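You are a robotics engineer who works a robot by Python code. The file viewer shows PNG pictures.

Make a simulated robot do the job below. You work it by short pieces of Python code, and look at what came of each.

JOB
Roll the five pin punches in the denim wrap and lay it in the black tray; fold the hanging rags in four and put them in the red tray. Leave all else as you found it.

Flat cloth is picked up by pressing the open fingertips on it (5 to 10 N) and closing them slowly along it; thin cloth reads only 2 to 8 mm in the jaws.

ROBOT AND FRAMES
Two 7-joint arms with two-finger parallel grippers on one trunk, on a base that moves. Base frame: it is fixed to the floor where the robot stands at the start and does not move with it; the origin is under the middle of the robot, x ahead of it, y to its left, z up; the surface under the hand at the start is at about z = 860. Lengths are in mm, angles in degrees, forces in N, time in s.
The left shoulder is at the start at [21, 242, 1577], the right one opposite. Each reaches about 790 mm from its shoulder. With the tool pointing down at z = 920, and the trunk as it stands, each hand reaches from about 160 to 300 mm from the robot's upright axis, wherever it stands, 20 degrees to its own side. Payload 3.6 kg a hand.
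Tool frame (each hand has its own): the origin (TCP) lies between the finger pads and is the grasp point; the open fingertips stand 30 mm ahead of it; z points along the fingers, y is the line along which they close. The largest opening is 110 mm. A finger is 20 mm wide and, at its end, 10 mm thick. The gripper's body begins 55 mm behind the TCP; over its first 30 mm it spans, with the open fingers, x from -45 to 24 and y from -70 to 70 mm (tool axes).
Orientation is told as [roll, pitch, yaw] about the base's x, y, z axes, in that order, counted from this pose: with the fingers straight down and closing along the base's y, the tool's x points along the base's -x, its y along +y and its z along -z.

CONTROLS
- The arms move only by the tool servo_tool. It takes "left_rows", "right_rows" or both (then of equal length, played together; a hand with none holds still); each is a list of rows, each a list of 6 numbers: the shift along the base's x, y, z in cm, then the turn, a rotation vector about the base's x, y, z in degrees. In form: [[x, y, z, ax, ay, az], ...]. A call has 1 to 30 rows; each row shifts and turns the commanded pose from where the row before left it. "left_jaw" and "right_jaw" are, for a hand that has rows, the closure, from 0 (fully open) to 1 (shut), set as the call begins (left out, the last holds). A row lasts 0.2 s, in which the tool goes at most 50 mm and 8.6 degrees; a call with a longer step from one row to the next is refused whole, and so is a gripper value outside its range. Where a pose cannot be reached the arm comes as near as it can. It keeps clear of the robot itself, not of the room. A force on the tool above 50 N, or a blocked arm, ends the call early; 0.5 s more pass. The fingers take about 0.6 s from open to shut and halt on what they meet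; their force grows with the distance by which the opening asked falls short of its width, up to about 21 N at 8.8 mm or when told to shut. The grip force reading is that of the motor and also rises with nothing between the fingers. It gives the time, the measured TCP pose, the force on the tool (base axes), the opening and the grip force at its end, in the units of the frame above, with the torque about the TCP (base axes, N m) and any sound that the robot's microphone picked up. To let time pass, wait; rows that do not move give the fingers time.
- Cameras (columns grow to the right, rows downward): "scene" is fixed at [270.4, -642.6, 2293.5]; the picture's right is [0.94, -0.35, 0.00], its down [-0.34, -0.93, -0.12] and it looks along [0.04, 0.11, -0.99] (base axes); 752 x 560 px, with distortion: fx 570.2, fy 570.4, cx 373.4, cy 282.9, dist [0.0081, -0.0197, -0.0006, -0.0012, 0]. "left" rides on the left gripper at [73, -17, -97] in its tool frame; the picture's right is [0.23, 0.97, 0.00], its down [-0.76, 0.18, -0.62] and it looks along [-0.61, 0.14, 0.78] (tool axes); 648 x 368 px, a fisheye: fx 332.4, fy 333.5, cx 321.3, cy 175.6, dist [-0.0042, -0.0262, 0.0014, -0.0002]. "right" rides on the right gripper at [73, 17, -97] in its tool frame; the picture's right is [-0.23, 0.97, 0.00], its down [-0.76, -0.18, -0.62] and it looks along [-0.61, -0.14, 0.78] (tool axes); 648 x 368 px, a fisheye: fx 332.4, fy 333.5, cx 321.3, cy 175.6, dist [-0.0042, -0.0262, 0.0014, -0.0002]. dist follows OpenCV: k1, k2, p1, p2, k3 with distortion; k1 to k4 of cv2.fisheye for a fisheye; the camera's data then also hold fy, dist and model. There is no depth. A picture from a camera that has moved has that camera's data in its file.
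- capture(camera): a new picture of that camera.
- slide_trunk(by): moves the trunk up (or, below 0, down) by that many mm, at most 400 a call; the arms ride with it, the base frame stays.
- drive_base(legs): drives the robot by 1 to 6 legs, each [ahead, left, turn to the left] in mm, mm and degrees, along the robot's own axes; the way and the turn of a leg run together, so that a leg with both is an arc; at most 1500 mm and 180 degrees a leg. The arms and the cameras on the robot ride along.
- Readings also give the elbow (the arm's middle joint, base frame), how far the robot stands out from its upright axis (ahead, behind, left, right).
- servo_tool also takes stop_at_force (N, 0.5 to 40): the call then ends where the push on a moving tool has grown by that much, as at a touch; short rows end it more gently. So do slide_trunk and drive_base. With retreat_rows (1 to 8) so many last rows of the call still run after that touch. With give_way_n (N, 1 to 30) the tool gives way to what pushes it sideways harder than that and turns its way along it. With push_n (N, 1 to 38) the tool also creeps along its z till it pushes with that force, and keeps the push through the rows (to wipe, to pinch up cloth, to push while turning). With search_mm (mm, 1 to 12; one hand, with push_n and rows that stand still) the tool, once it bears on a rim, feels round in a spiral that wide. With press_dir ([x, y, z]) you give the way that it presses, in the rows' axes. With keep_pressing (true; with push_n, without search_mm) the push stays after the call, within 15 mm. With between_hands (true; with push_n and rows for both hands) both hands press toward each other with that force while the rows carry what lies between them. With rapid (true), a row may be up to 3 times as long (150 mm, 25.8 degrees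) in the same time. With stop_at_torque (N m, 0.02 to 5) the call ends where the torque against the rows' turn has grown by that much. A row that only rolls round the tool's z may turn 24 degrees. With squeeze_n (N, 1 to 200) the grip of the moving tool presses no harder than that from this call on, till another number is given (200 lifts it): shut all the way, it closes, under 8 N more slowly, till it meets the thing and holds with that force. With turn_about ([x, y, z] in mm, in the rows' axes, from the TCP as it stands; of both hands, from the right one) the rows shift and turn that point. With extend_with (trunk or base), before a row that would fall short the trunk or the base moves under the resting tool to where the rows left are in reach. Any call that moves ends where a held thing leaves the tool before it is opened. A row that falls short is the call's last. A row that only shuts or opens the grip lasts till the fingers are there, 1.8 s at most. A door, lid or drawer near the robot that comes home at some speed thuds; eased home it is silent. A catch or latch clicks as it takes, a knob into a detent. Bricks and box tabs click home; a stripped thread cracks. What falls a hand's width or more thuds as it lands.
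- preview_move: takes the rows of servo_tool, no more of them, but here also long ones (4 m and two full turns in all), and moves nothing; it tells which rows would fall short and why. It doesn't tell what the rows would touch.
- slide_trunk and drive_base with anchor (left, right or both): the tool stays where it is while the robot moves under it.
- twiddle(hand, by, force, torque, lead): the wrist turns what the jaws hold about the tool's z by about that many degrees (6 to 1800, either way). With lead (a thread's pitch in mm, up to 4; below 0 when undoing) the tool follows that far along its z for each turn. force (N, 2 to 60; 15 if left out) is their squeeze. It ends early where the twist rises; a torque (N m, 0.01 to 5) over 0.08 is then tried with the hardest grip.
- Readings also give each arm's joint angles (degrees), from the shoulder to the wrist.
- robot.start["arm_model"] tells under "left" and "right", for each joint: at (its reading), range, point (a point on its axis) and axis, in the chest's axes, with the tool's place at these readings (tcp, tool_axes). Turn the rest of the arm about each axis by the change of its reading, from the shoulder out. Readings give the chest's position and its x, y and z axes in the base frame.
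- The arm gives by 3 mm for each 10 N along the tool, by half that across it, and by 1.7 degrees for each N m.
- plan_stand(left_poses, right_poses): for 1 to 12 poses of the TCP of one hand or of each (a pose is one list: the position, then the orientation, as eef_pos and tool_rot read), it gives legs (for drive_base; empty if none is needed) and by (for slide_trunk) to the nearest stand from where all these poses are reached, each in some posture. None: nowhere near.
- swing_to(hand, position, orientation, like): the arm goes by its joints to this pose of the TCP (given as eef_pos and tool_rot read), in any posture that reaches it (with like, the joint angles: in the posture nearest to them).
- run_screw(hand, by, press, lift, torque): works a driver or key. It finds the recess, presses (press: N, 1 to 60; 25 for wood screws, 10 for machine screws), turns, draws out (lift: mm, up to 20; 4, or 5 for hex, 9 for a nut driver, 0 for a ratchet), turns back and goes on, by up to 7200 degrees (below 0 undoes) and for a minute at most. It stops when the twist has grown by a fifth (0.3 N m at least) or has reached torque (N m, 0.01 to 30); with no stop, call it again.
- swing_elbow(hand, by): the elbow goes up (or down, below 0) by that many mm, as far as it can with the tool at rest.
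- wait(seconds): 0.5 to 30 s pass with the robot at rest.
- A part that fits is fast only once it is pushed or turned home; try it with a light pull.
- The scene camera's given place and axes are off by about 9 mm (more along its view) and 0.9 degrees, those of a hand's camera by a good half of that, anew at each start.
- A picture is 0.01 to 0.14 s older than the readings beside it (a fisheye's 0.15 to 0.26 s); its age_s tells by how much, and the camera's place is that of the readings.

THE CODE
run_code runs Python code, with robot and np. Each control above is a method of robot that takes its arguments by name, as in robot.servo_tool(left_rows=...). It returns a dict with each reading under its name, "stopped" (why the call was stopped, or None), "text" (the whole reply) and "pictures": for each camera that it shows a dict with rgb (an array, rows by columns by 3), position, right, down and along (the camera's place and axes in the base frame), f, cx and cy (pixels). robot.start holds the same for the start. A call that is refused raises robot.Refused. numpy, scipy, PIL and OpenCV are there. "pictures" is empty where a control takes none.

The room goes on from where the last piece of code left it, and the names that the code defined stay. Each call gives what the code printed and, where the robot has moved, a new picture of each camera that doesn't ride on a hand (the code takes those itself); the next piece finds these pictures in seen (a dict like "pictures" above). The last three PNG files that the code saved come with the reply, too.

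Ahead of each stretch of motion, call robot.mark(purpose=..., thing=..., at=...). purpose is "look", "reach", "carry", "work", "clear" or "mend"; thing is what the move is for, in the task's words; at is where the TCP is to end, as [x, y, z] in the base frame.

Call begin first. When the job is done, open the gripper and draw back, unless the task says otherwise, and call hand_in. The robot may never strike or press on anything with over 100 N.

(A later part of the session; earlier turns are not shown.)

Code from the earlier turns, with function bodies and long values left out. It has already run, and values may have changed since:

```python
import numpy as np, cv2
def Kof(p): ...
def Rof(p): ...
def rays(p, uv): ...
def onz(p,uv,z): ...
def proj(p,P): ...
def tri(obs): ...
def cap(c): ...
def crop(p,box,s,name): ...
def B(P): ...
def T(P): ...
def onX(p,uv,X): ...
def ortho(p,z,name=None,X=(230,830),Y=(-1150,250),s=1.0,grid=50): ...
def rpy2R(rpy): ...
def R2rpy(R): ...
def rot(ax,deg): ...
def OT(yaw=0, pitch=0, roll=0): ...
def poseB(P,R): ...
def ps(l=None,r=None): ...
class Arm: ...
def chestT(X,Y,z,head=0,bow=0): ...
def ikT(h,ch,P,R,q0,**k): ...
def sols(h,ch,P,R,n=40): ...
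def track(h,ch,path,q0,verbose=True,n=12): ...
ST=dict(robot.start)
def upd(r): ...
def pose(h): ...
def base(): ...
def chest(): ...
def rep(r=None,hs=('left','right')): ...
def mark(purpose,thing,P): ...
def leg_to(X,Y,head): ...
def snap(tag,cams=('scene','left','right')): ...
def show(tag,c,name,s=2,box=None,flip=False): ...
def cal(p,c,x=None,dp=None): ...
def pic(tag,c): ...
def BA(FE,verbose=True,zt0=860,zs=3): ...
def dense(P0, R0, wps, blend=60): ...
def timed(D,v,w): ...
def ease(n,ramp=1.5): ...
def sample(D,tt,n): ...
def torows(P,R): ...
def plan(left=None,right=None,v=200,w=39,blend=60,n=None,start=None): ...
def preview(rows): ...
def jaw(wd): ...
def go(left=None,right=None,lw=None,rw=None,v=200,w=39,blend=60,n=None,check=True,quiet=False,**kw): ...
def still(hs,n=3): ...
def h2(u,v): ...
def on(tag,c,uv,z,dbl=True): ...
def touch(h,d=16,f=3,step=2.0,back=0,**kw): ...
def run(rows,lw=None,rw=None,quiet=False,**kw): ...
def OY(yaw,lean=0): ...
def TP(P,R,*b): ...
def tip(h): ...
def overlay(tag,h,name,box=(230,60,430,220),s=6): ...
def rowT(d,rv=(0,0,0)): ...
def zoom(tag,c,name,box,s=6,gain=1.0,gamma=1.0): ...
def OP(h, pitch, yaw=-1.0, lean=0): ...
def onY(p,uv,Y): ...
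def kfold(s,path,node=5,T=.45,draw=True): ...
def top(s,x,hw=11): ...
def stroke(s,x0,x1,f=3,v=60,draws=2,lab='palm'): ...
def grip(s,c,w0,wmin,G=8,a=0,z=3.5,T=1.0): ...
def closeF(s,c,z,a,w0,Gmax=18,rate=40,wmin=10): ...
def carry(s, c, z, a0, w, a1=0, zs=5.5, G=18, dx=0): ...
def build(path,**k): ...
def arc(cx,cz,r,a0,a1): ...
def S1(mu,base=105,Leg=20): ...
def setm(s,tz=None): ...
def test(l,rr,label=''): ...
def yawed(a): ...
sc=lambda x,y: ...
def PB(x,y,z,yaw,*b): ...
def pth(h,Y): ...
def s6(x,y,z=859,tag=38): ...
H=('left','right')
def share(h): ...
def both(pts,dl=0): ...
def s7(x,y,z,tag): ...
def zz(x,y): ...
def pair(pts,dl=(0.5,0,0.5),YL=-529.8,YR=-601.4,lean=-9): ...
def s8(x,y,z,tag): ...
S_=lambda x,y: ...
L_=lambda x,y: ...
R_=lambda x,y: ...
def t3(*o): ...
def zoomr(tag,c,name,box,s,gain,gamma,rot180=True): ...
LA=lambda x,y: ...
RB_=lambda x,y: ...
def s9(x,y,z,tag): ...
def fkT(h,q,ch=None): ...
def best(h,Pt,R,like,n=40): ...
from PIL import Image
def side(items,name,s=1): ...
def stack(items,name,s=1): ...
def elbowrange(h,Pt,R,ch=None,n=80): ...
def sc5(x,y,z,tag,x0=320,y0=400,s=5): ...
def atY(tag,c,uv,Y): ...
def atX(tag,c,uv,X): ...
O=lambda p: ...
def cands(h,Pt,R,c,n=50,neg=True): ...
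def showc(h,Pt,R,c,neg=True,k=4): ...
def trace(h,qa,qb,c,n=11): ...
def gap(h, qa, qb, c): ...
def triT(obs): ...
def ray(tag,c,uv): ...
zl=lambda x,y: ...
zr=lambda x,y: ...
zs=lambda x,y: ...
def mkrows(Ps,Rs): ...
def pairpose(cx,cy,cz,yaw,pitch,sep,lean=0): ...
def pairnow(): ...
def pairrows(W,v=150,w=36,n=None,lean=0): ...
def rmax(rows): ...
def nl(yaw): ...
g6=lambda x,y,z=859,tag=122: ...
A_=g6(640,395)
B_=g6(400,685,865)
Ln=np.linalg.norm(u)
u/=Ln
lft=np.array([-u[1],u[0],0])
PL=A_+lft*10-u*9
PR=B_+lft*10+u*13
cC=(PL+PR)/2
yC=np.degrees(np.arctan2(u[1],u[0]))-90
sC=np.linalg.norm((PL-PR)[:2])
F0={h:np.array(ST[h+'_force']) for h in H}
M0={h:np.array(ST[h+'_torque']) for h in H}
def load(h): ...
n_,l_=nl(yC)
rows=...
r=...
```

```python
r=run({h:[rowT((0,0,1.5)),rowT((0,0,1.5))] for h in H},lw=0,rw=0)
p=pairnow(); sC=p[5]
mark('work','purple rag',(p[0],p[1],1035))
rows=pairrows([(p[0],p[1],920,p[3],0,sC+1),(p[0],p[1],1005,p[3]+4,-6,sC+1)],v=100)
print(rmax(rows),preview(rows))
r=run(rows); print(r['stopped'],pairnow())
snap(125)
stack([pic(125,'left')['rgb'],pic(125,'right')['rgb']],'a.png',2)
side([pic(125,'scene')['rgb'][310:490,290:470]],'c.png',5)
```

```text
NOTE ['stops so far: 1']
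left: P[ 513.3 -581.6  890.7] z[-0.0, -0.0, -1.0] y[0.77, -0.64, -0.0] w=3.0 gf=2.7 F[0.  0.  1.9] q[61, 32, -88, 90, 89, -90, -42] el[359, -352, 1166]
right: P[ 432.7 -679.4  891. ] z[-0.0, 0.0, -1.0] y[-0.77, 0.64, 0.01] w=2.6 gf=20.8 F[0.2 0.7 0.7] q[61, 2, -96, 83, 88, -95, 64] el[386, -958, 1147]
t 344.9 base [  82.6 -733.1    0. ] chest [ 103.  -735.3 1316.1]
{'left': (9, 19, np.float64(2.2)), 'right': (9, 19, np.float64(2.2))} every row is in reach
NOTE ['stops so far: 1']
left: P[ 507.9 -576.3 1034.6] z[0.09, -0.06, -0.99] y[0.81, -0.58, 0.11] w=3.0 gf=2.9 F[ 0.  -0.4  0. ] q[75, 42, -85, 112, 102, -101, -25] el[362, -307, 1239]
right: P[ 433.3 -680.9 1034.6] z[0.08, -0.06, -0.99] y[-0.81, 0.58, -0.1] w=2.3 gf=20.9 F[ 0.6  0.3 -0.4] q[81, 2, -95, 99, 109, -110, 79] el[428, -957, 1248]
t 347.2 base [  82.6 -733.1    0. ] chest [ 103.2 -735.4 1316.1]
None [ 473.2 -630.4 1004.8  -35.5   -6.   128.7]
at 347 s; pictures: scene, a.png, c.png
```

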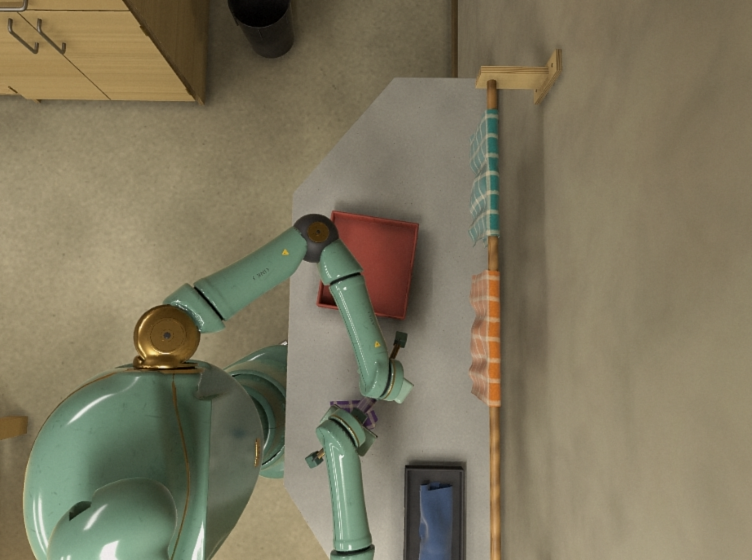

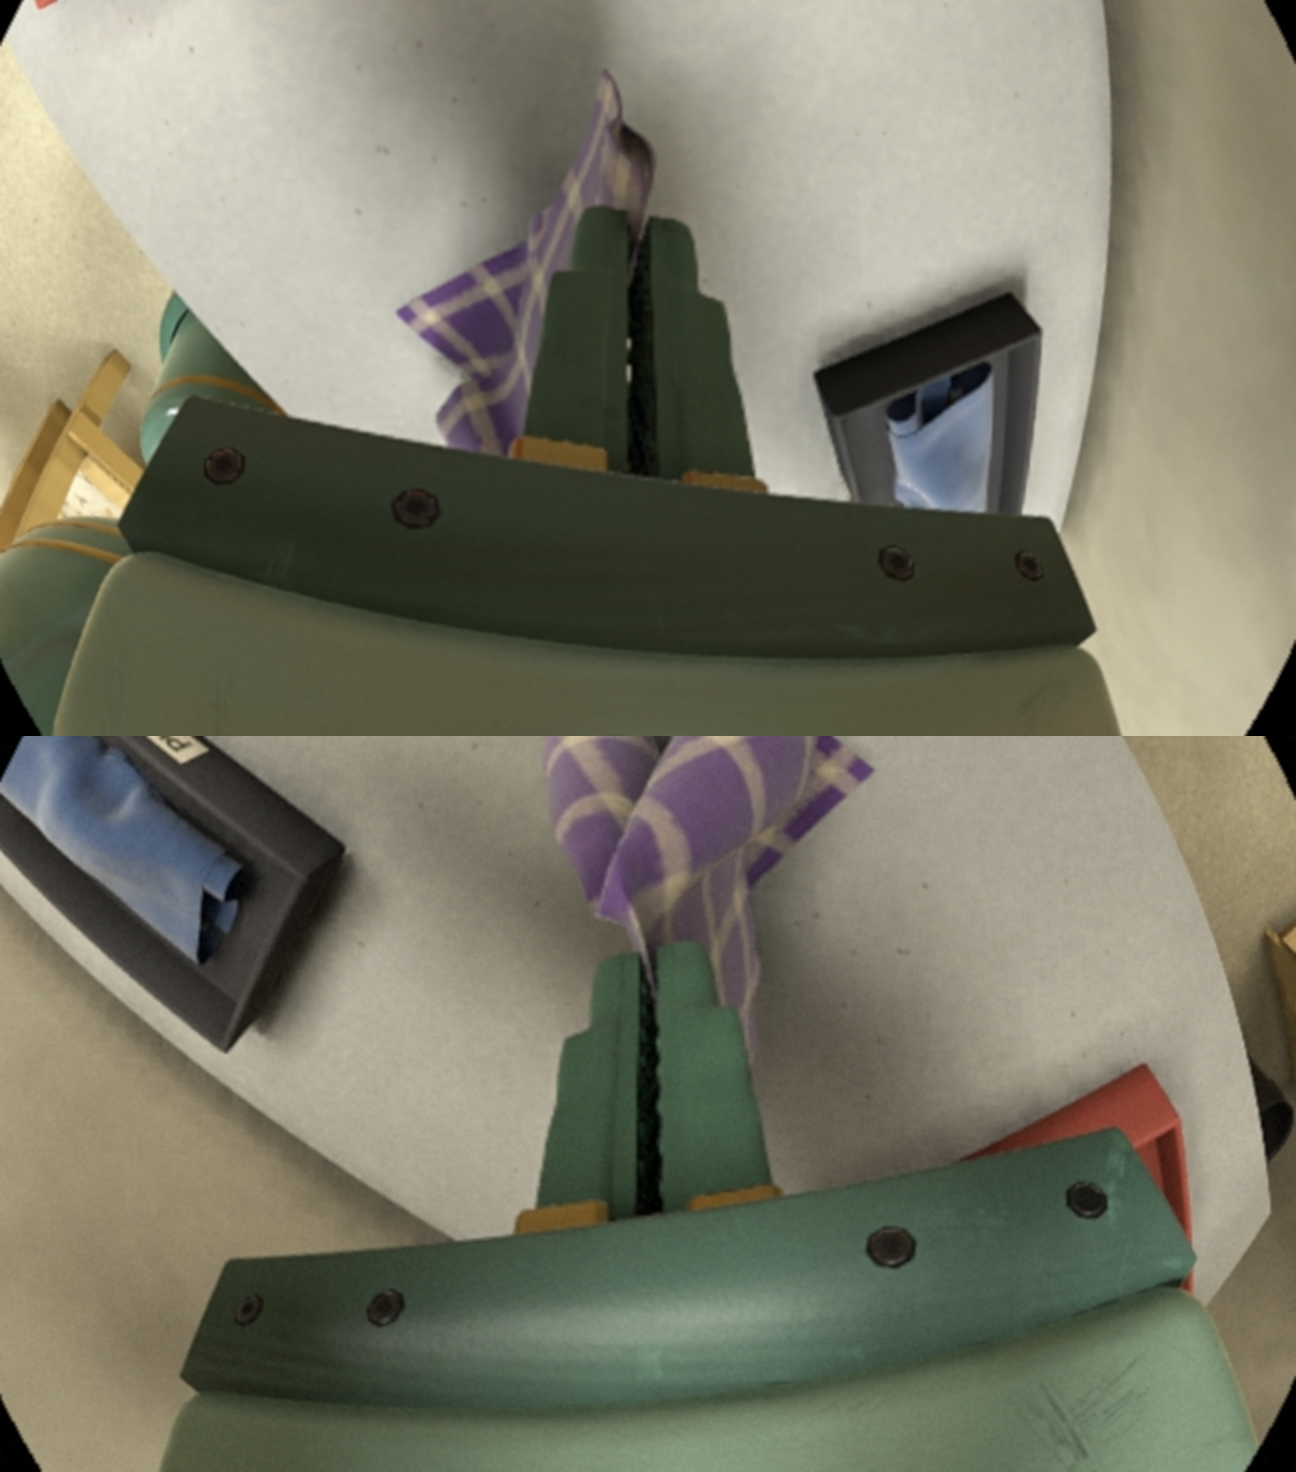

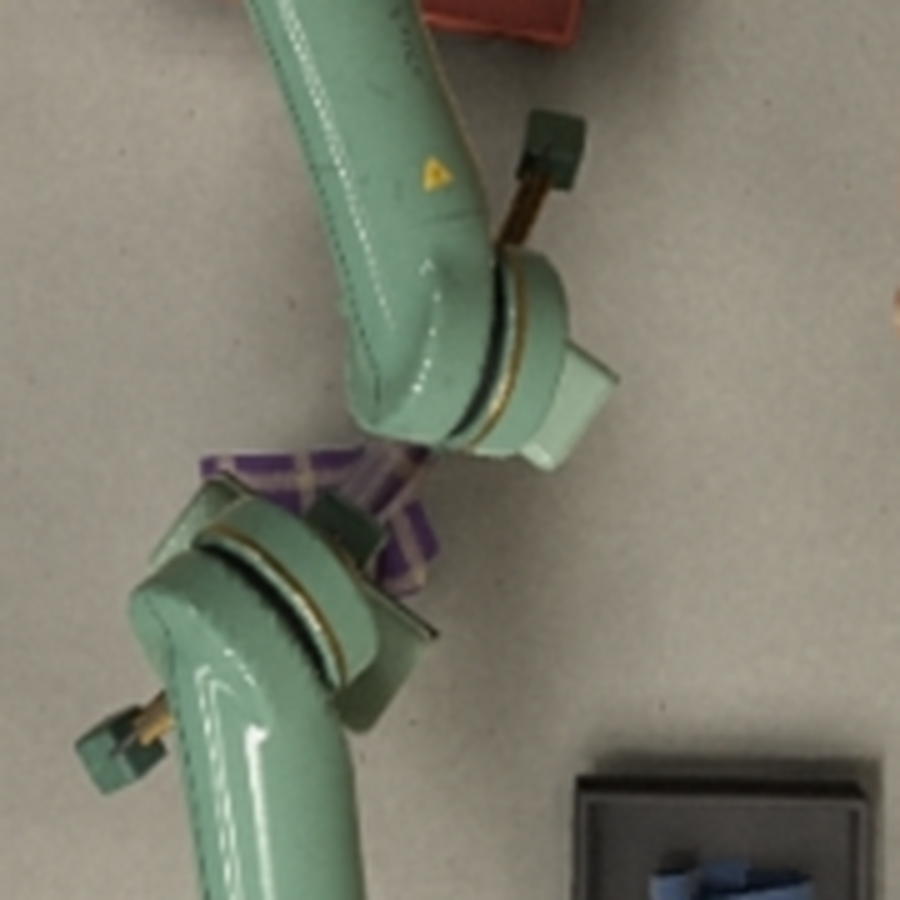

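```python
zoom(125,'left','a.png',(170,10,370,240),5,1.3,0.9)
zoom(125,'right','b.png',(240,0,460,200),5,1.2,0.9)
zoomr(125,'right','c.png',(0,0,160,160),6,1.2,0.9,False)
print('left cam corner',on(125,'left',[(398,313),(437,410)],859),'right cam',on(125,'right',[(873,33)],859))
print([sc5(x,y,859,125,290,310,5) for x,y in [(203,460),(438,550),(420,592)]])
```

```text
left cam corner [[ 363.8 -650.2  859. ]
 [ 342.9 -718.4  859. ]] right cam [[ 367.7 -644.8  859. ]]
[array([ 366.8, -643. ,  859. ]), array([ 483.5, -685.1,  859. ]), array([ 474.9, -705.4,  859. ])]
at 347 s; pictures: a.png, b.png, c.png
```

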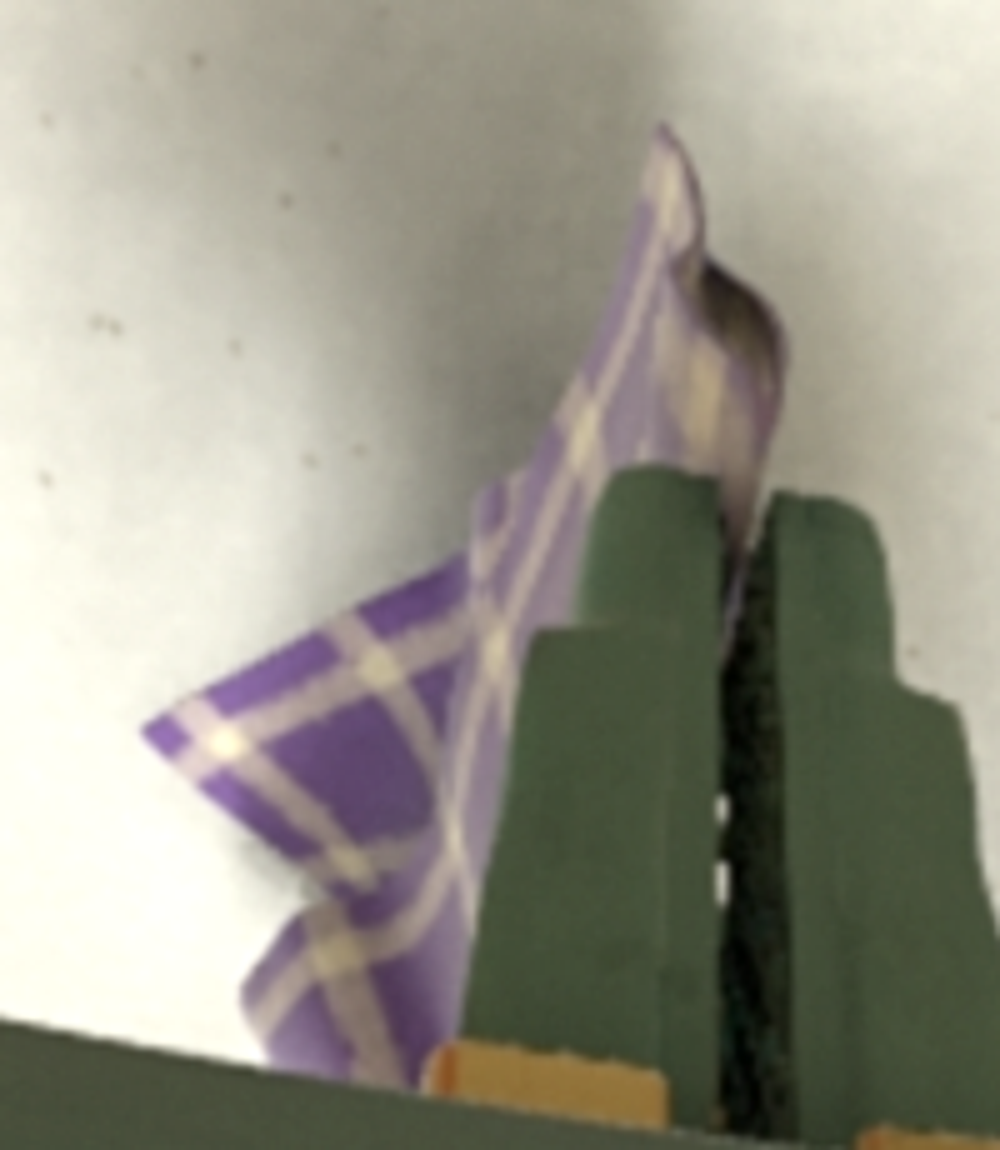

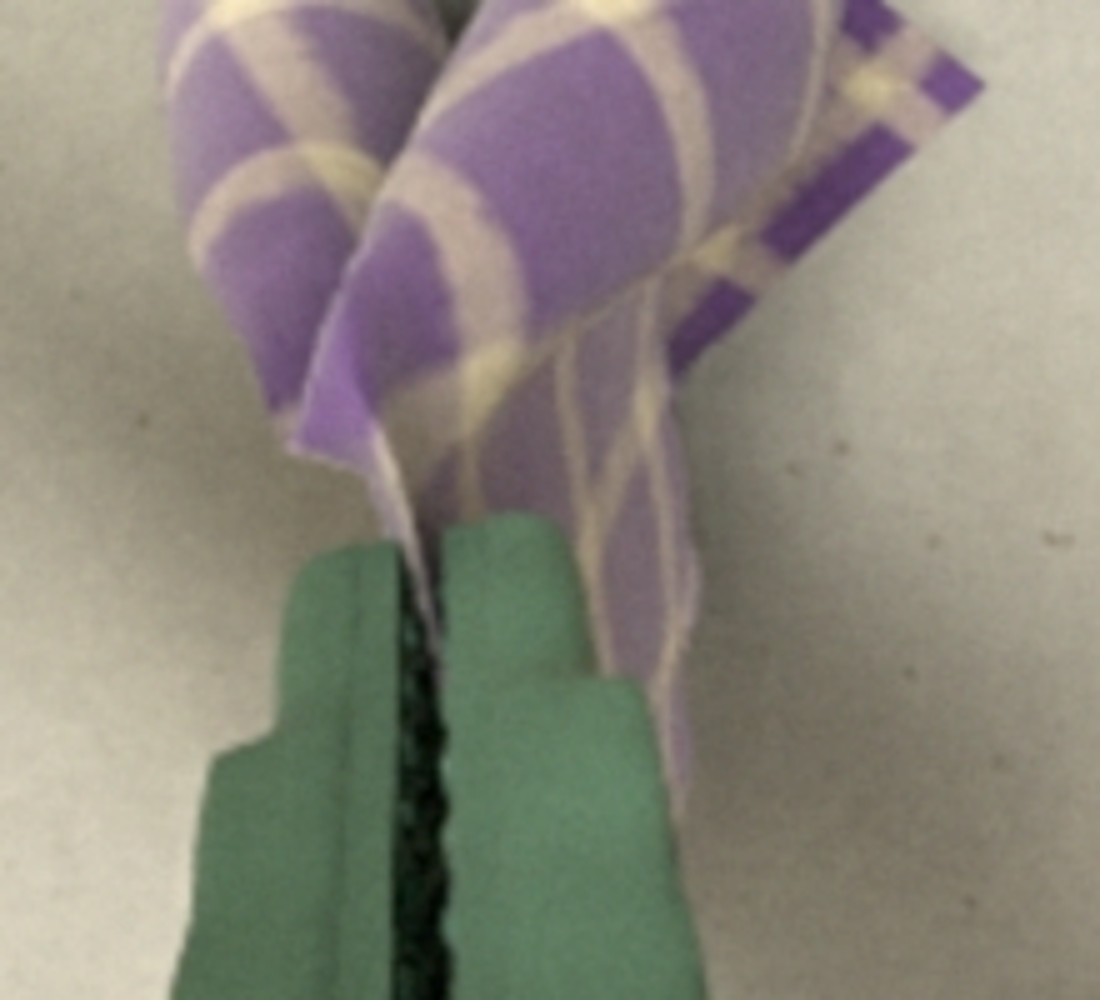

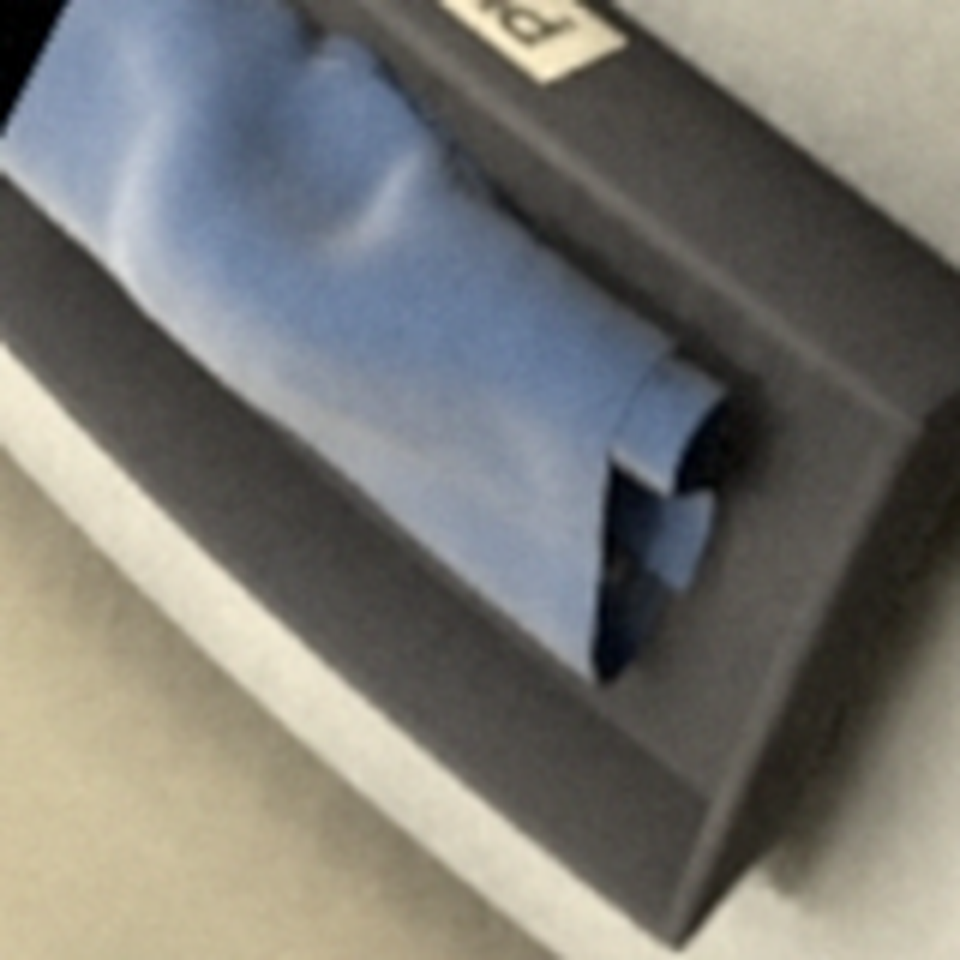

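```python
snap(126,['scene','left','right'])
```

```text
at 349 s; pictures: none, as the robot has not moved
```

```python
Image.fromarray(pic(126,'scene')['rgb']).resize((1504,1120),Image.LANCZOS).save('s.png')
stack([pic(126,'left')['rgb'],pic(126,'right')['rgb']],'h.png',2)
zoom(126,'scene','z.png',(290,310,470,490),5)
rep()
print(pairnow())
```

```text
left: P[ 507.9 -576.3 1034.6] z[0.09, -0.06, -0.99] y[0.81, -0.58, 0.11] w=3.0 gf=2.9 F[ 0.  -0.4  0. ] q[75, 42, -85, 112, 102, -101, -25] el[362, -307, 1239]
right: P[ 433.3 -680.9 1034.6] z[0.08, -0.06, -0.99] y[-0.81, 0.58, -0.1] w=2.3 gf=20.9 F[ 0.6  0.3 -0.4] q[81, 2, -95, 99, 109, -110, 79] el[428, -957, 1248]
t 347.2 base [  82.6 -733.1    0. ] chest [ 103.2 -735.4 1316.1]
[ 473.2 -630.4 1004.8  -35.5   -6.   128.7]
at 349 s; pictures: s.png, h.png, z.png
```

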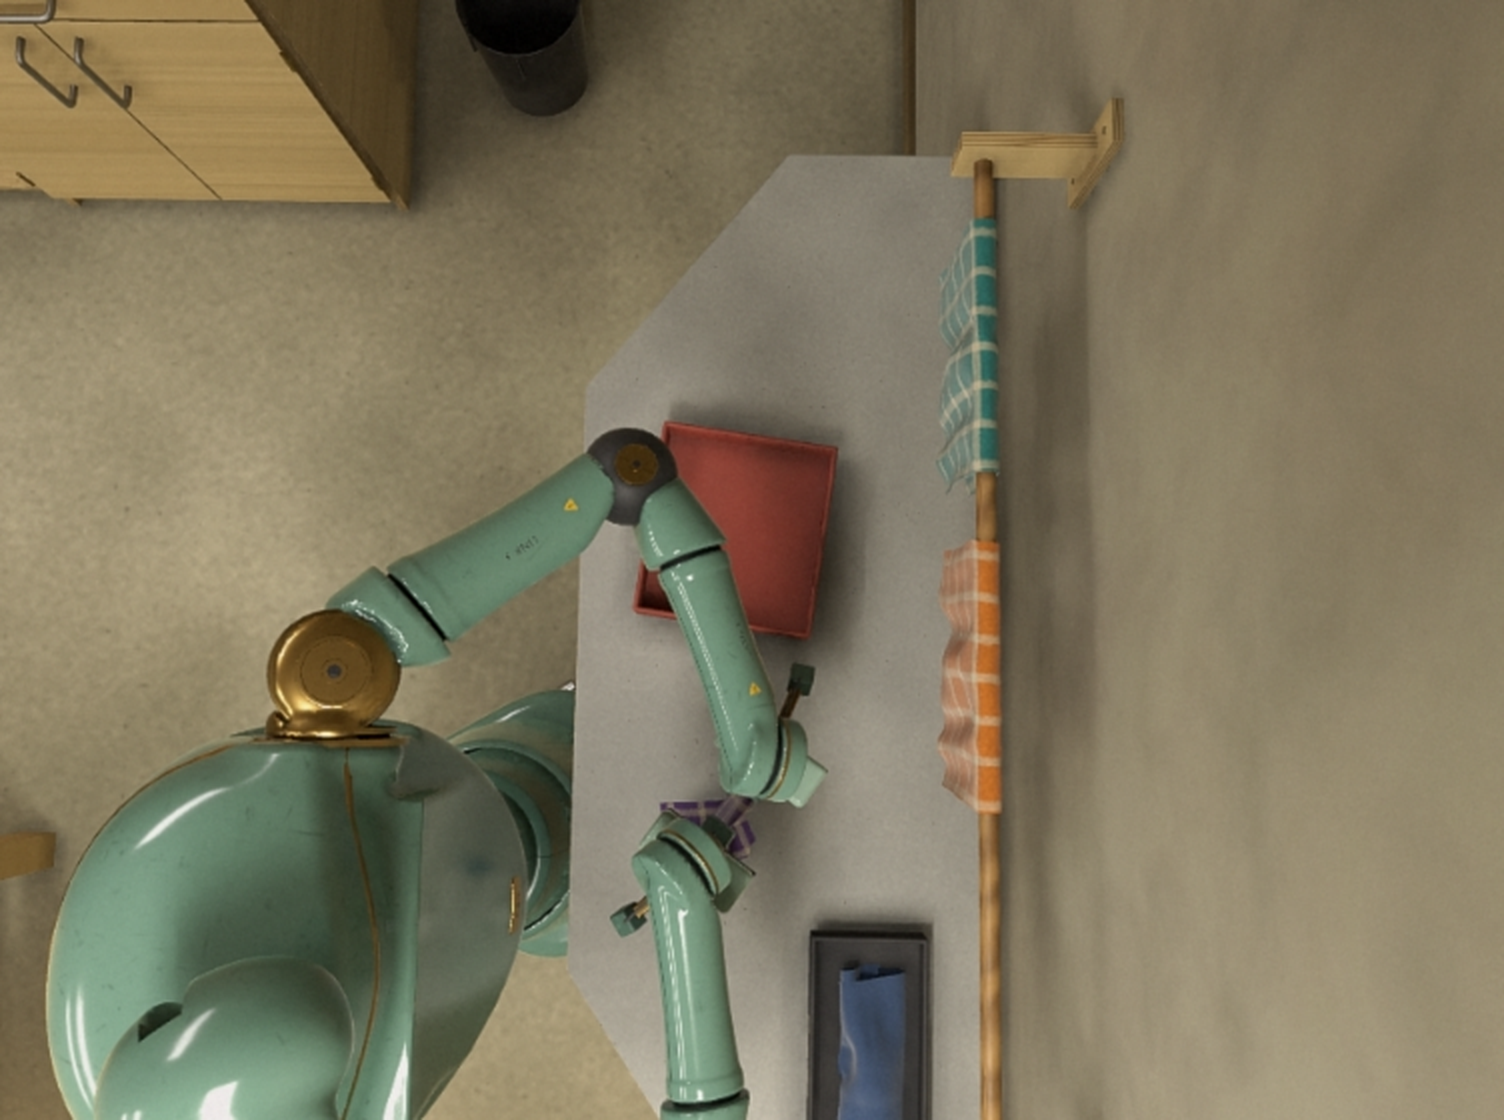

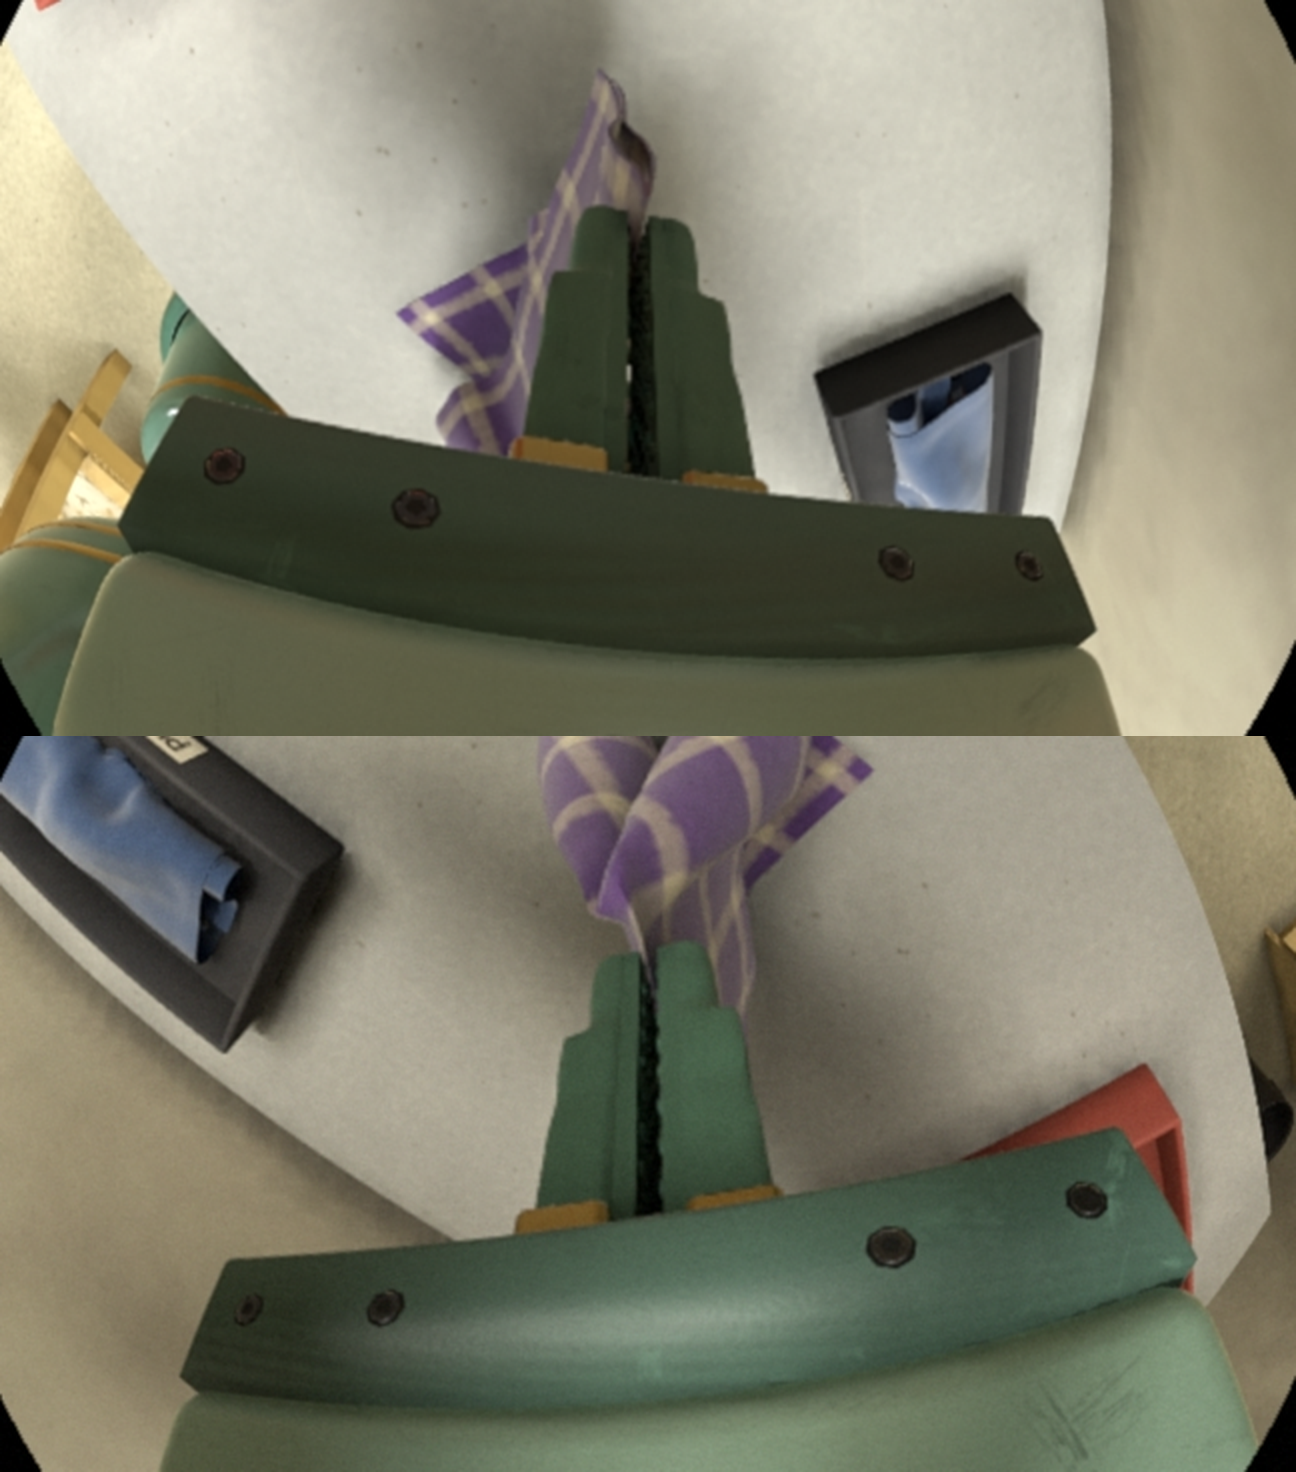

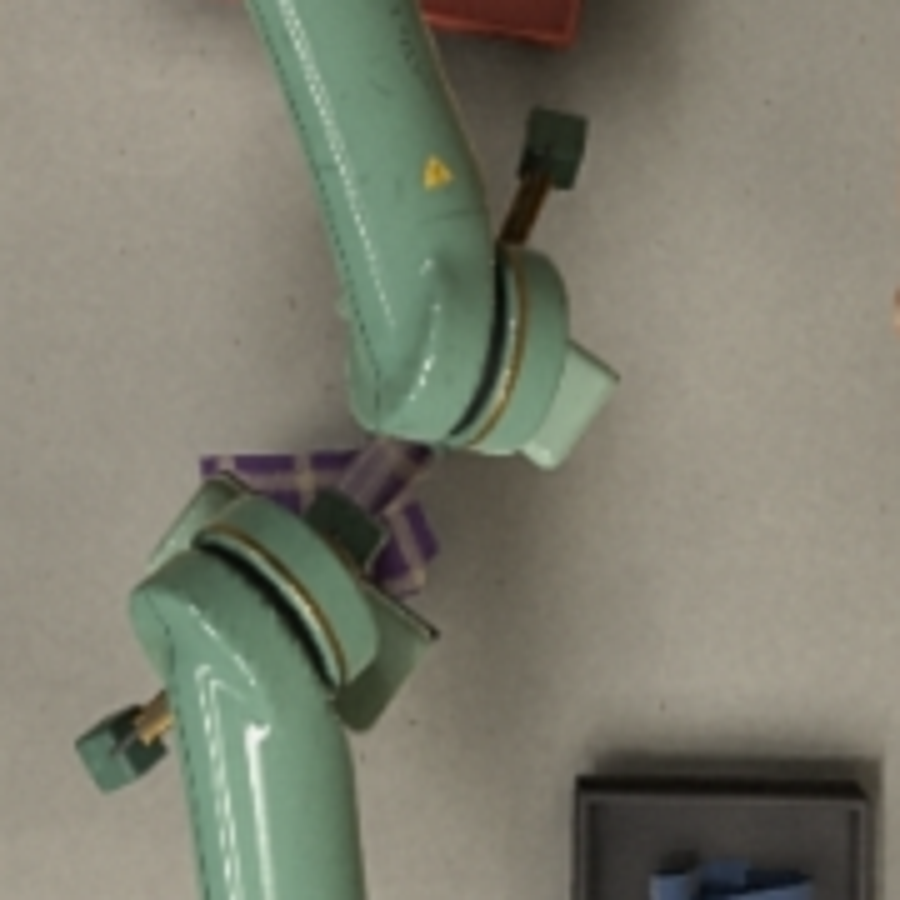

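```python
W=[(497,-643,995,-36,-8,129),(478,-627,958,-37,-10,129),(443,-600,905,-38,-10,129),(415,-578,869,-38,-10,129)]
rows=pairrows(W,v=105)
print(len(rows['left']),rmax(rows)); print(preview(rows))
for p in [(510,-590,861,52,3,112),(510,-590,930,52,3,112)]:
    pp=pairpose(*p)
    print({h:pp[h][0].round(0) for h in H})
```

```text
11 {'left': (11, 23, np.float64(1.3)), 'right': (11, 24, np.float64(1.3))}
every row is in reach
{'left': array([ 467., -554.,  891.]), 'right': array([ 555., -623.,  891.])}
{'left': array([ 467., -554.,  960.]), 'right': array([ 555., -623.,  960.])}
at 349 s; pictures: scene
```

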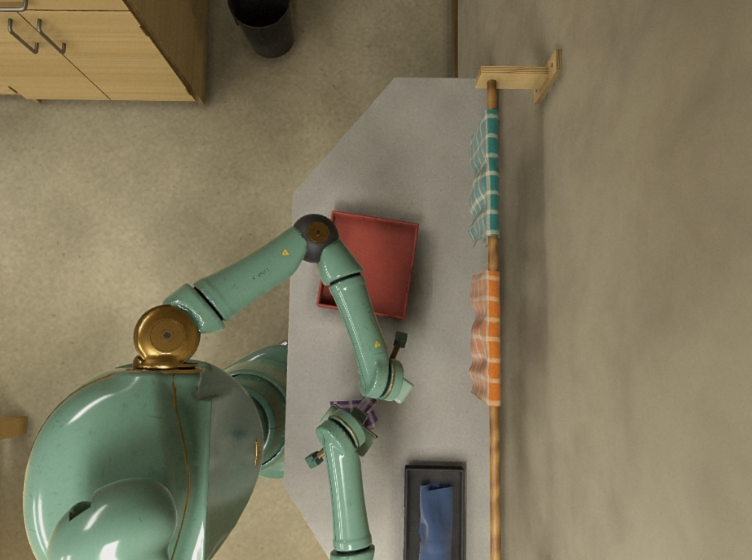

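```python
mark('mend','purple rag',(455,-527,899))
r=run(rows)
snap(127)
stack([pic(127,'left')['rgb'],pic(127,'right')['rgb']],'h.png',2)
zoom(127,'scene','z.png',(290,310,470,490),5)
```

```text
NOTE ['stops so far: 1']
left: P[ 450.2 -523.8  899. ] z[0.14, -0.11, -0.98] y[0.77, -0.61, 0.18] w=3.0 gf=3.0 F[-0.4  0.2  0.2] q[53, 52, -86, 114, 73, -78, -39] el[287, -265, 1177]
right: P[ 370.6 -624.5  898.6] z[0.14, -0.1, -0.99] y[-0.78, 0.61, -0.17] w=2.3 gf=20.9 F[0.3 0.1 0. ] q[64, -12, -107, 83, 88, -103, 84] el[379, -883, 1159]
t 351.6 base [  82.6 -733.1    0. ] chest [ 103.  -735.1 1315.4]
at 352 s; pictures: scene, h.png, z.png
```

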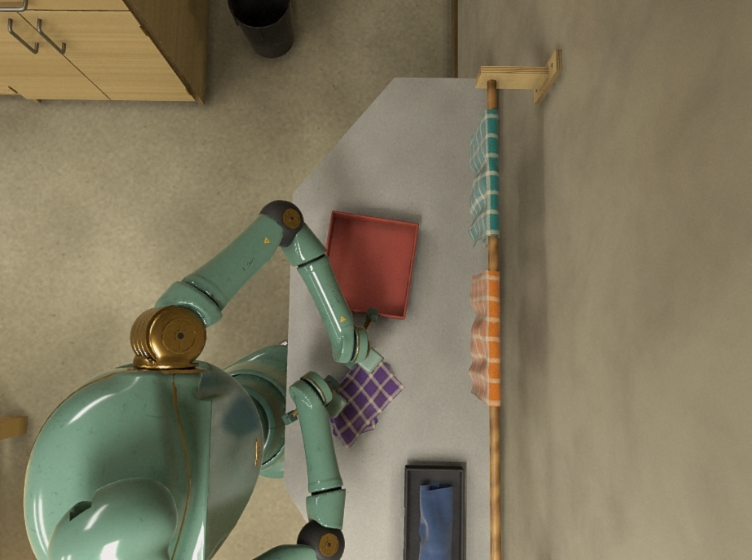

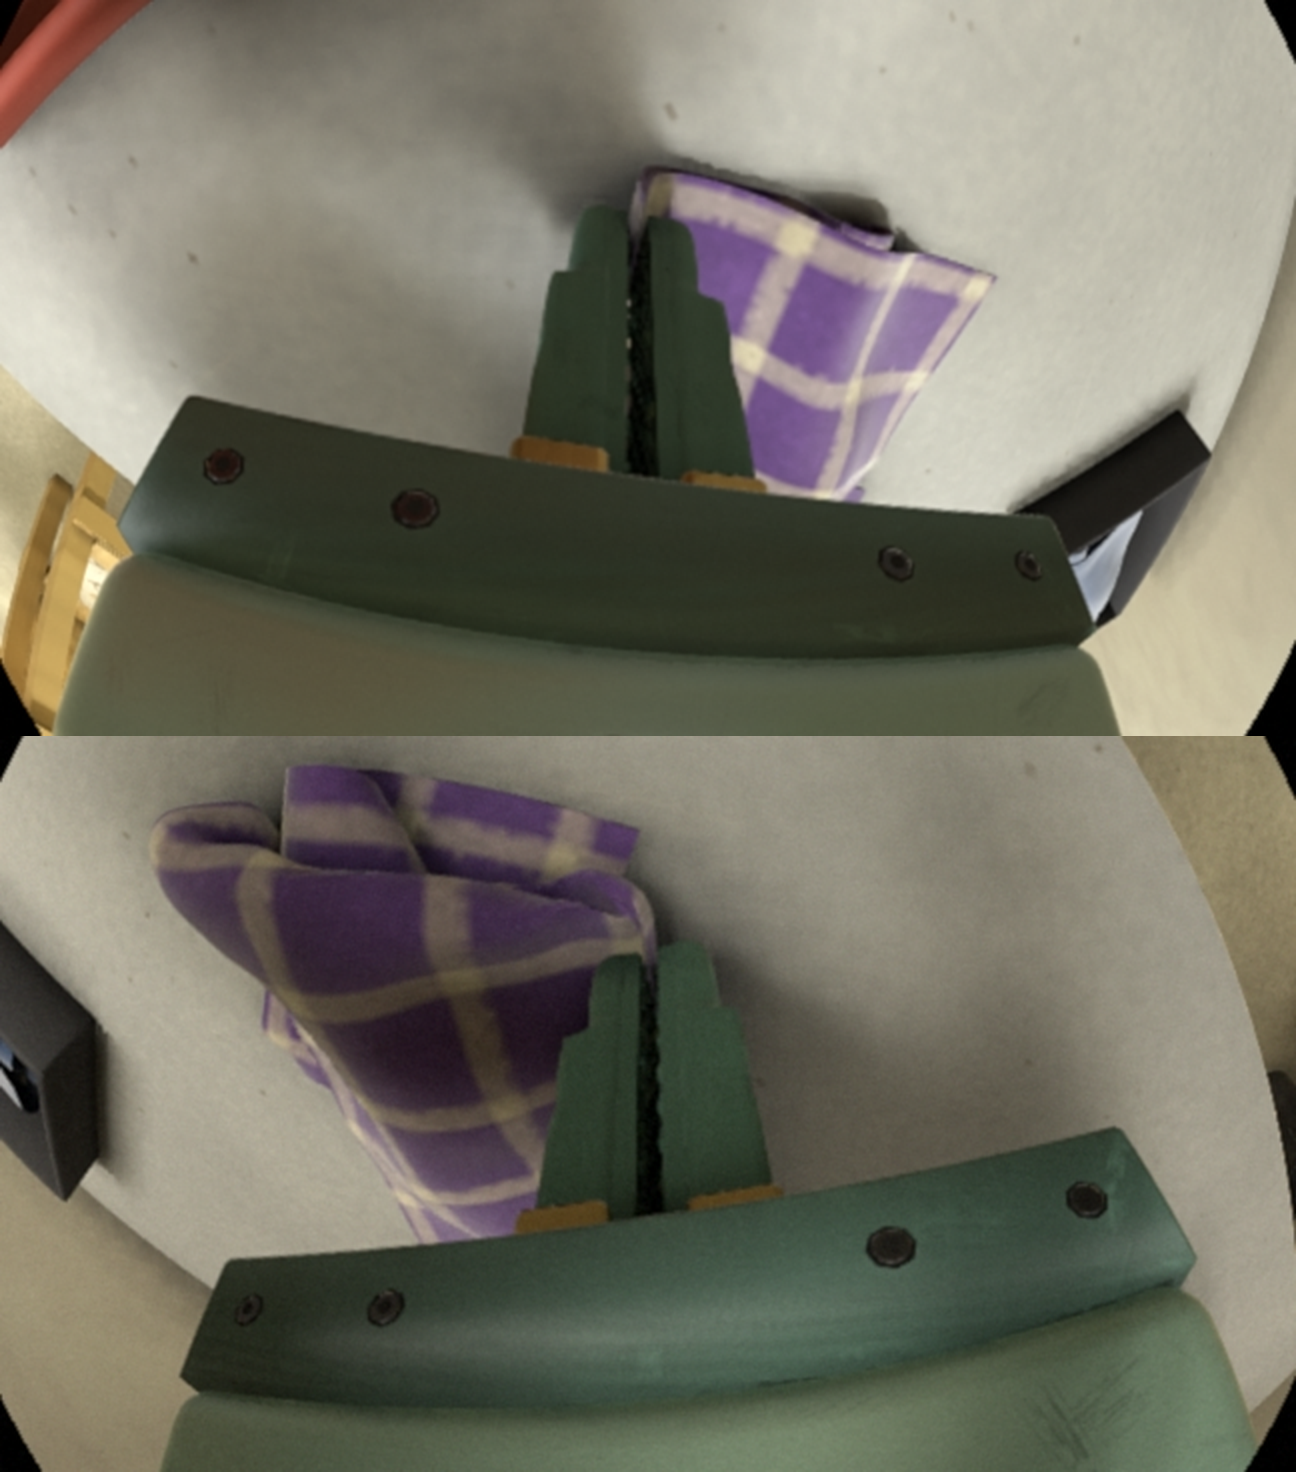

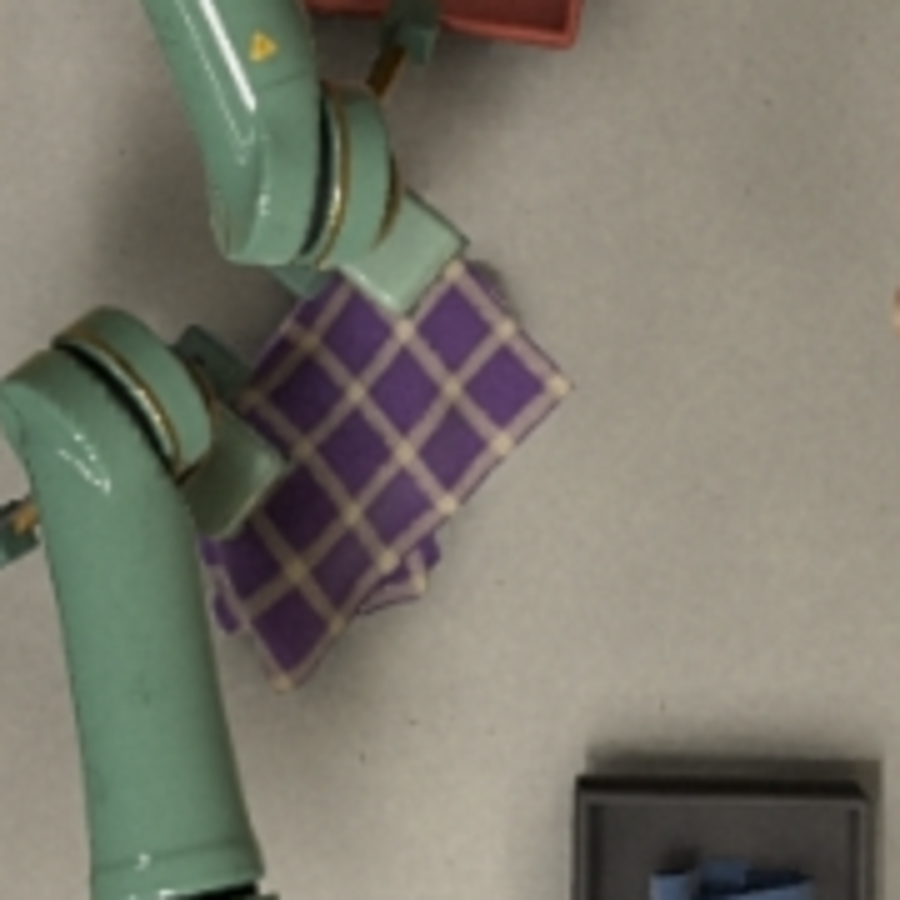

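```python
zoom(127,'left','z.png',(305,70,515,190),6,gamma=0.7)
zoom(127,'right','z2.png',(60,0,340,200),5,gamma=0.7)
print(on(127,'left',[(995,278),(890,245),(650,172),(905,255),(800,205)],862))
print(on(127,'right',[(638,830-736),(290,768-736),(155,850-736),(265,1030-736)],862))
```

```text
[[ 547.8 -604.8  862. ]
 [ 514.5 -572.8  862. ]
 [ 464.5 -521.3  862. ]
 [ 518.3 -578.7  862. ]
 [ 494.  -547.8  862. ]]
[[ 351.7 -654.7  862. ]
 [ 390.1 -731.3  862. ]
 [ 441.3 -768.5  862. ]
 [ 476.3 -709.1  862. ]]
at 352 s; pictures: z.png, z2.png
```

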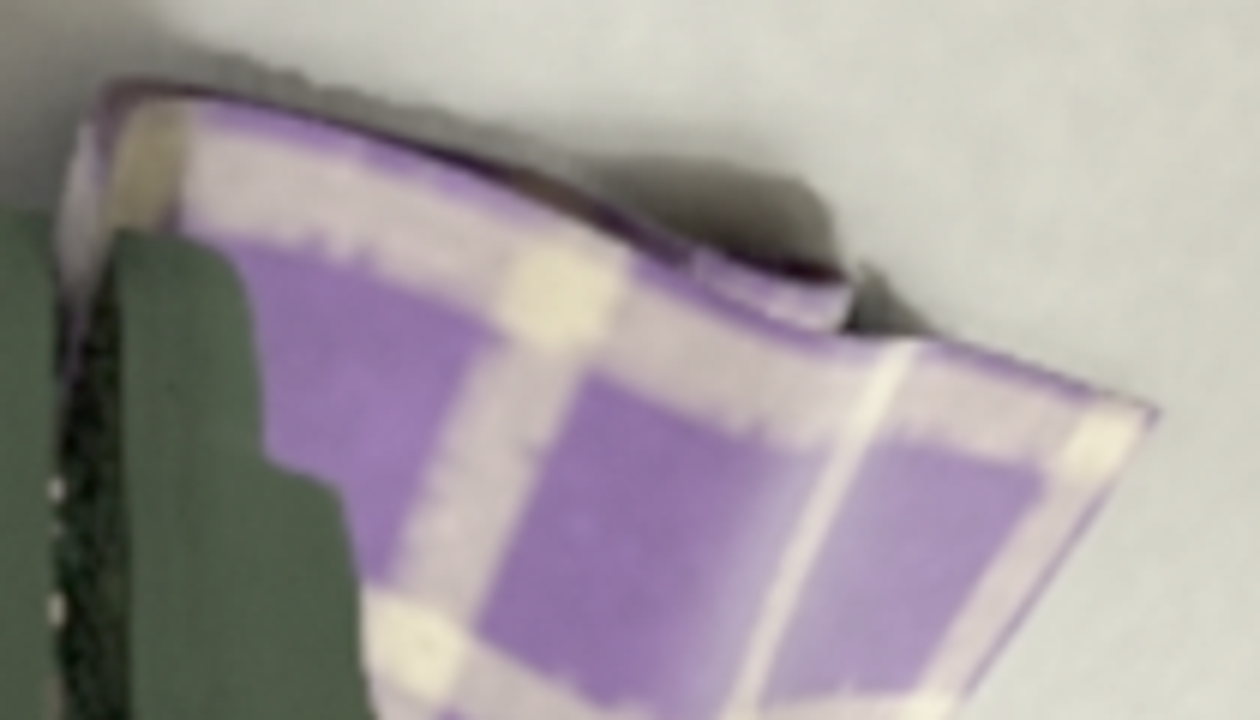

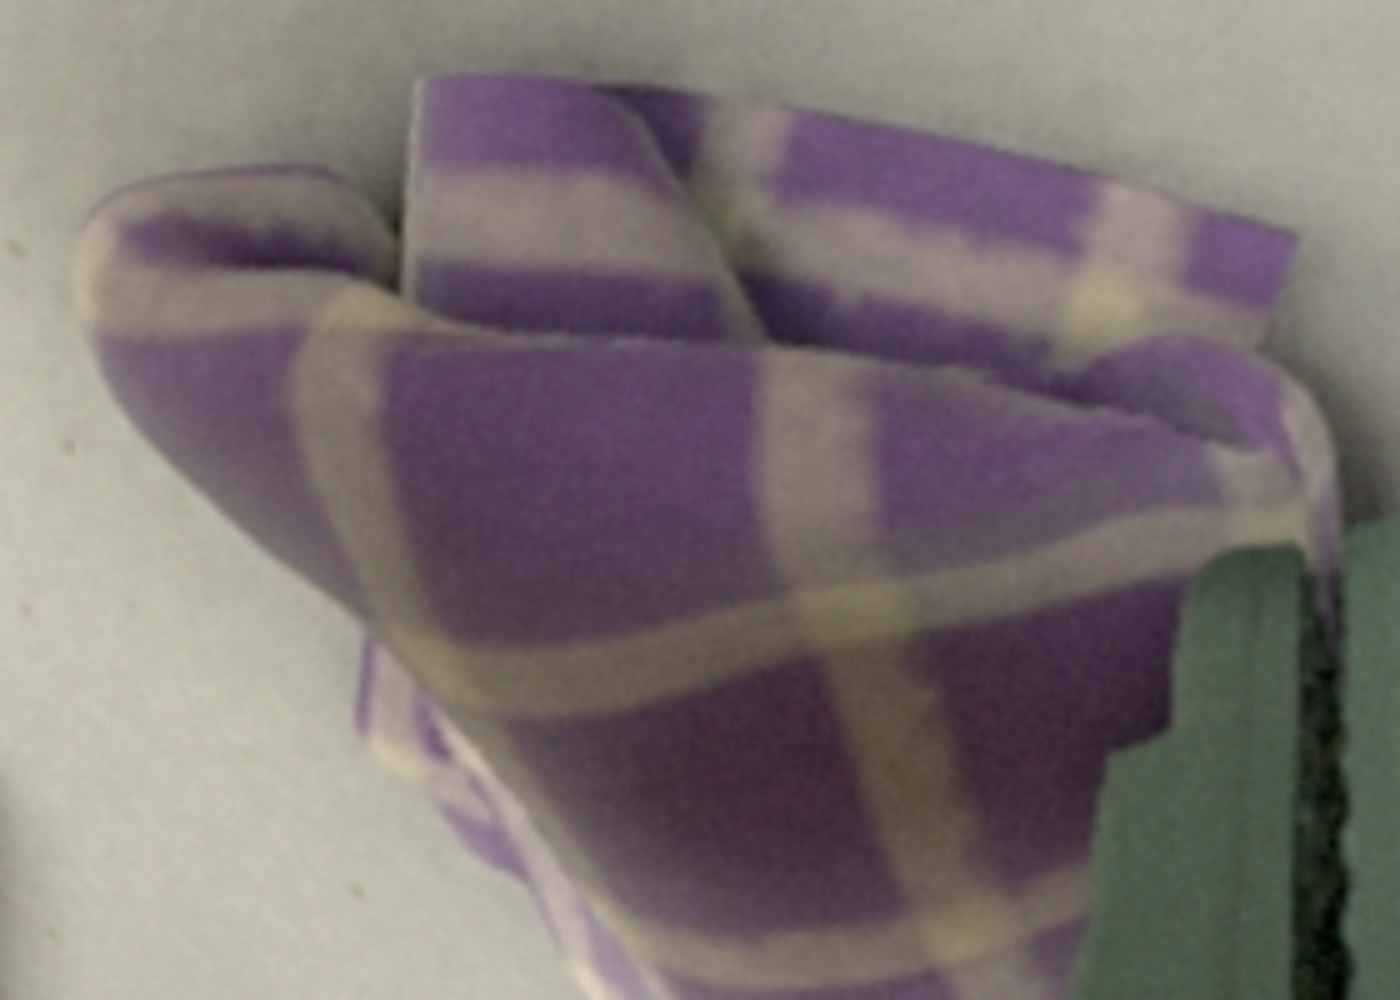

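```python
b=base(); print(leg_to(b[0]-76,b[1]+57,0))
mark('mend','purple rag',(374,-467,899))
r=upd(robot.drive_base(legs=[leg_to(b[0]-76,b[1]+57,0)])); rep(r)
snap(128)
stack([pic(128,'left')['rgb'],pic(128,'right')['rgb']],'h.png',2)
zoom(128,'scene','z.png',(270,290,450,470),5)
```

```text
[-76.0, 57.0, 0.0]
left: P[ 372.6 -466.6  899.2] z[0.14, -0.11, -0.98] y[0.77, -0.61, 0.18] w=3.0 gf=2.4 F[-0.4  0.3  0.2] q[53, 52, -86, 114, 73, -78, -39] el[210, -207, 1177]
right: P[ 292.5 -567.2  899.1] z[0.14, -0.1, -0.99] y[-0.77, 0.61, -0.17] w=2.3 gf=20.9 F[ 0.3  0.4 -0.1] q[64, -12, -107, 83, 88, -103, 84] el[300, -826, 1159]
t 353.5 base [   2.8 -678.6   -0.1] chest [  24.4 -677.2 1314.9]
at 354 s; pictures: scene, h.png, z.png
```

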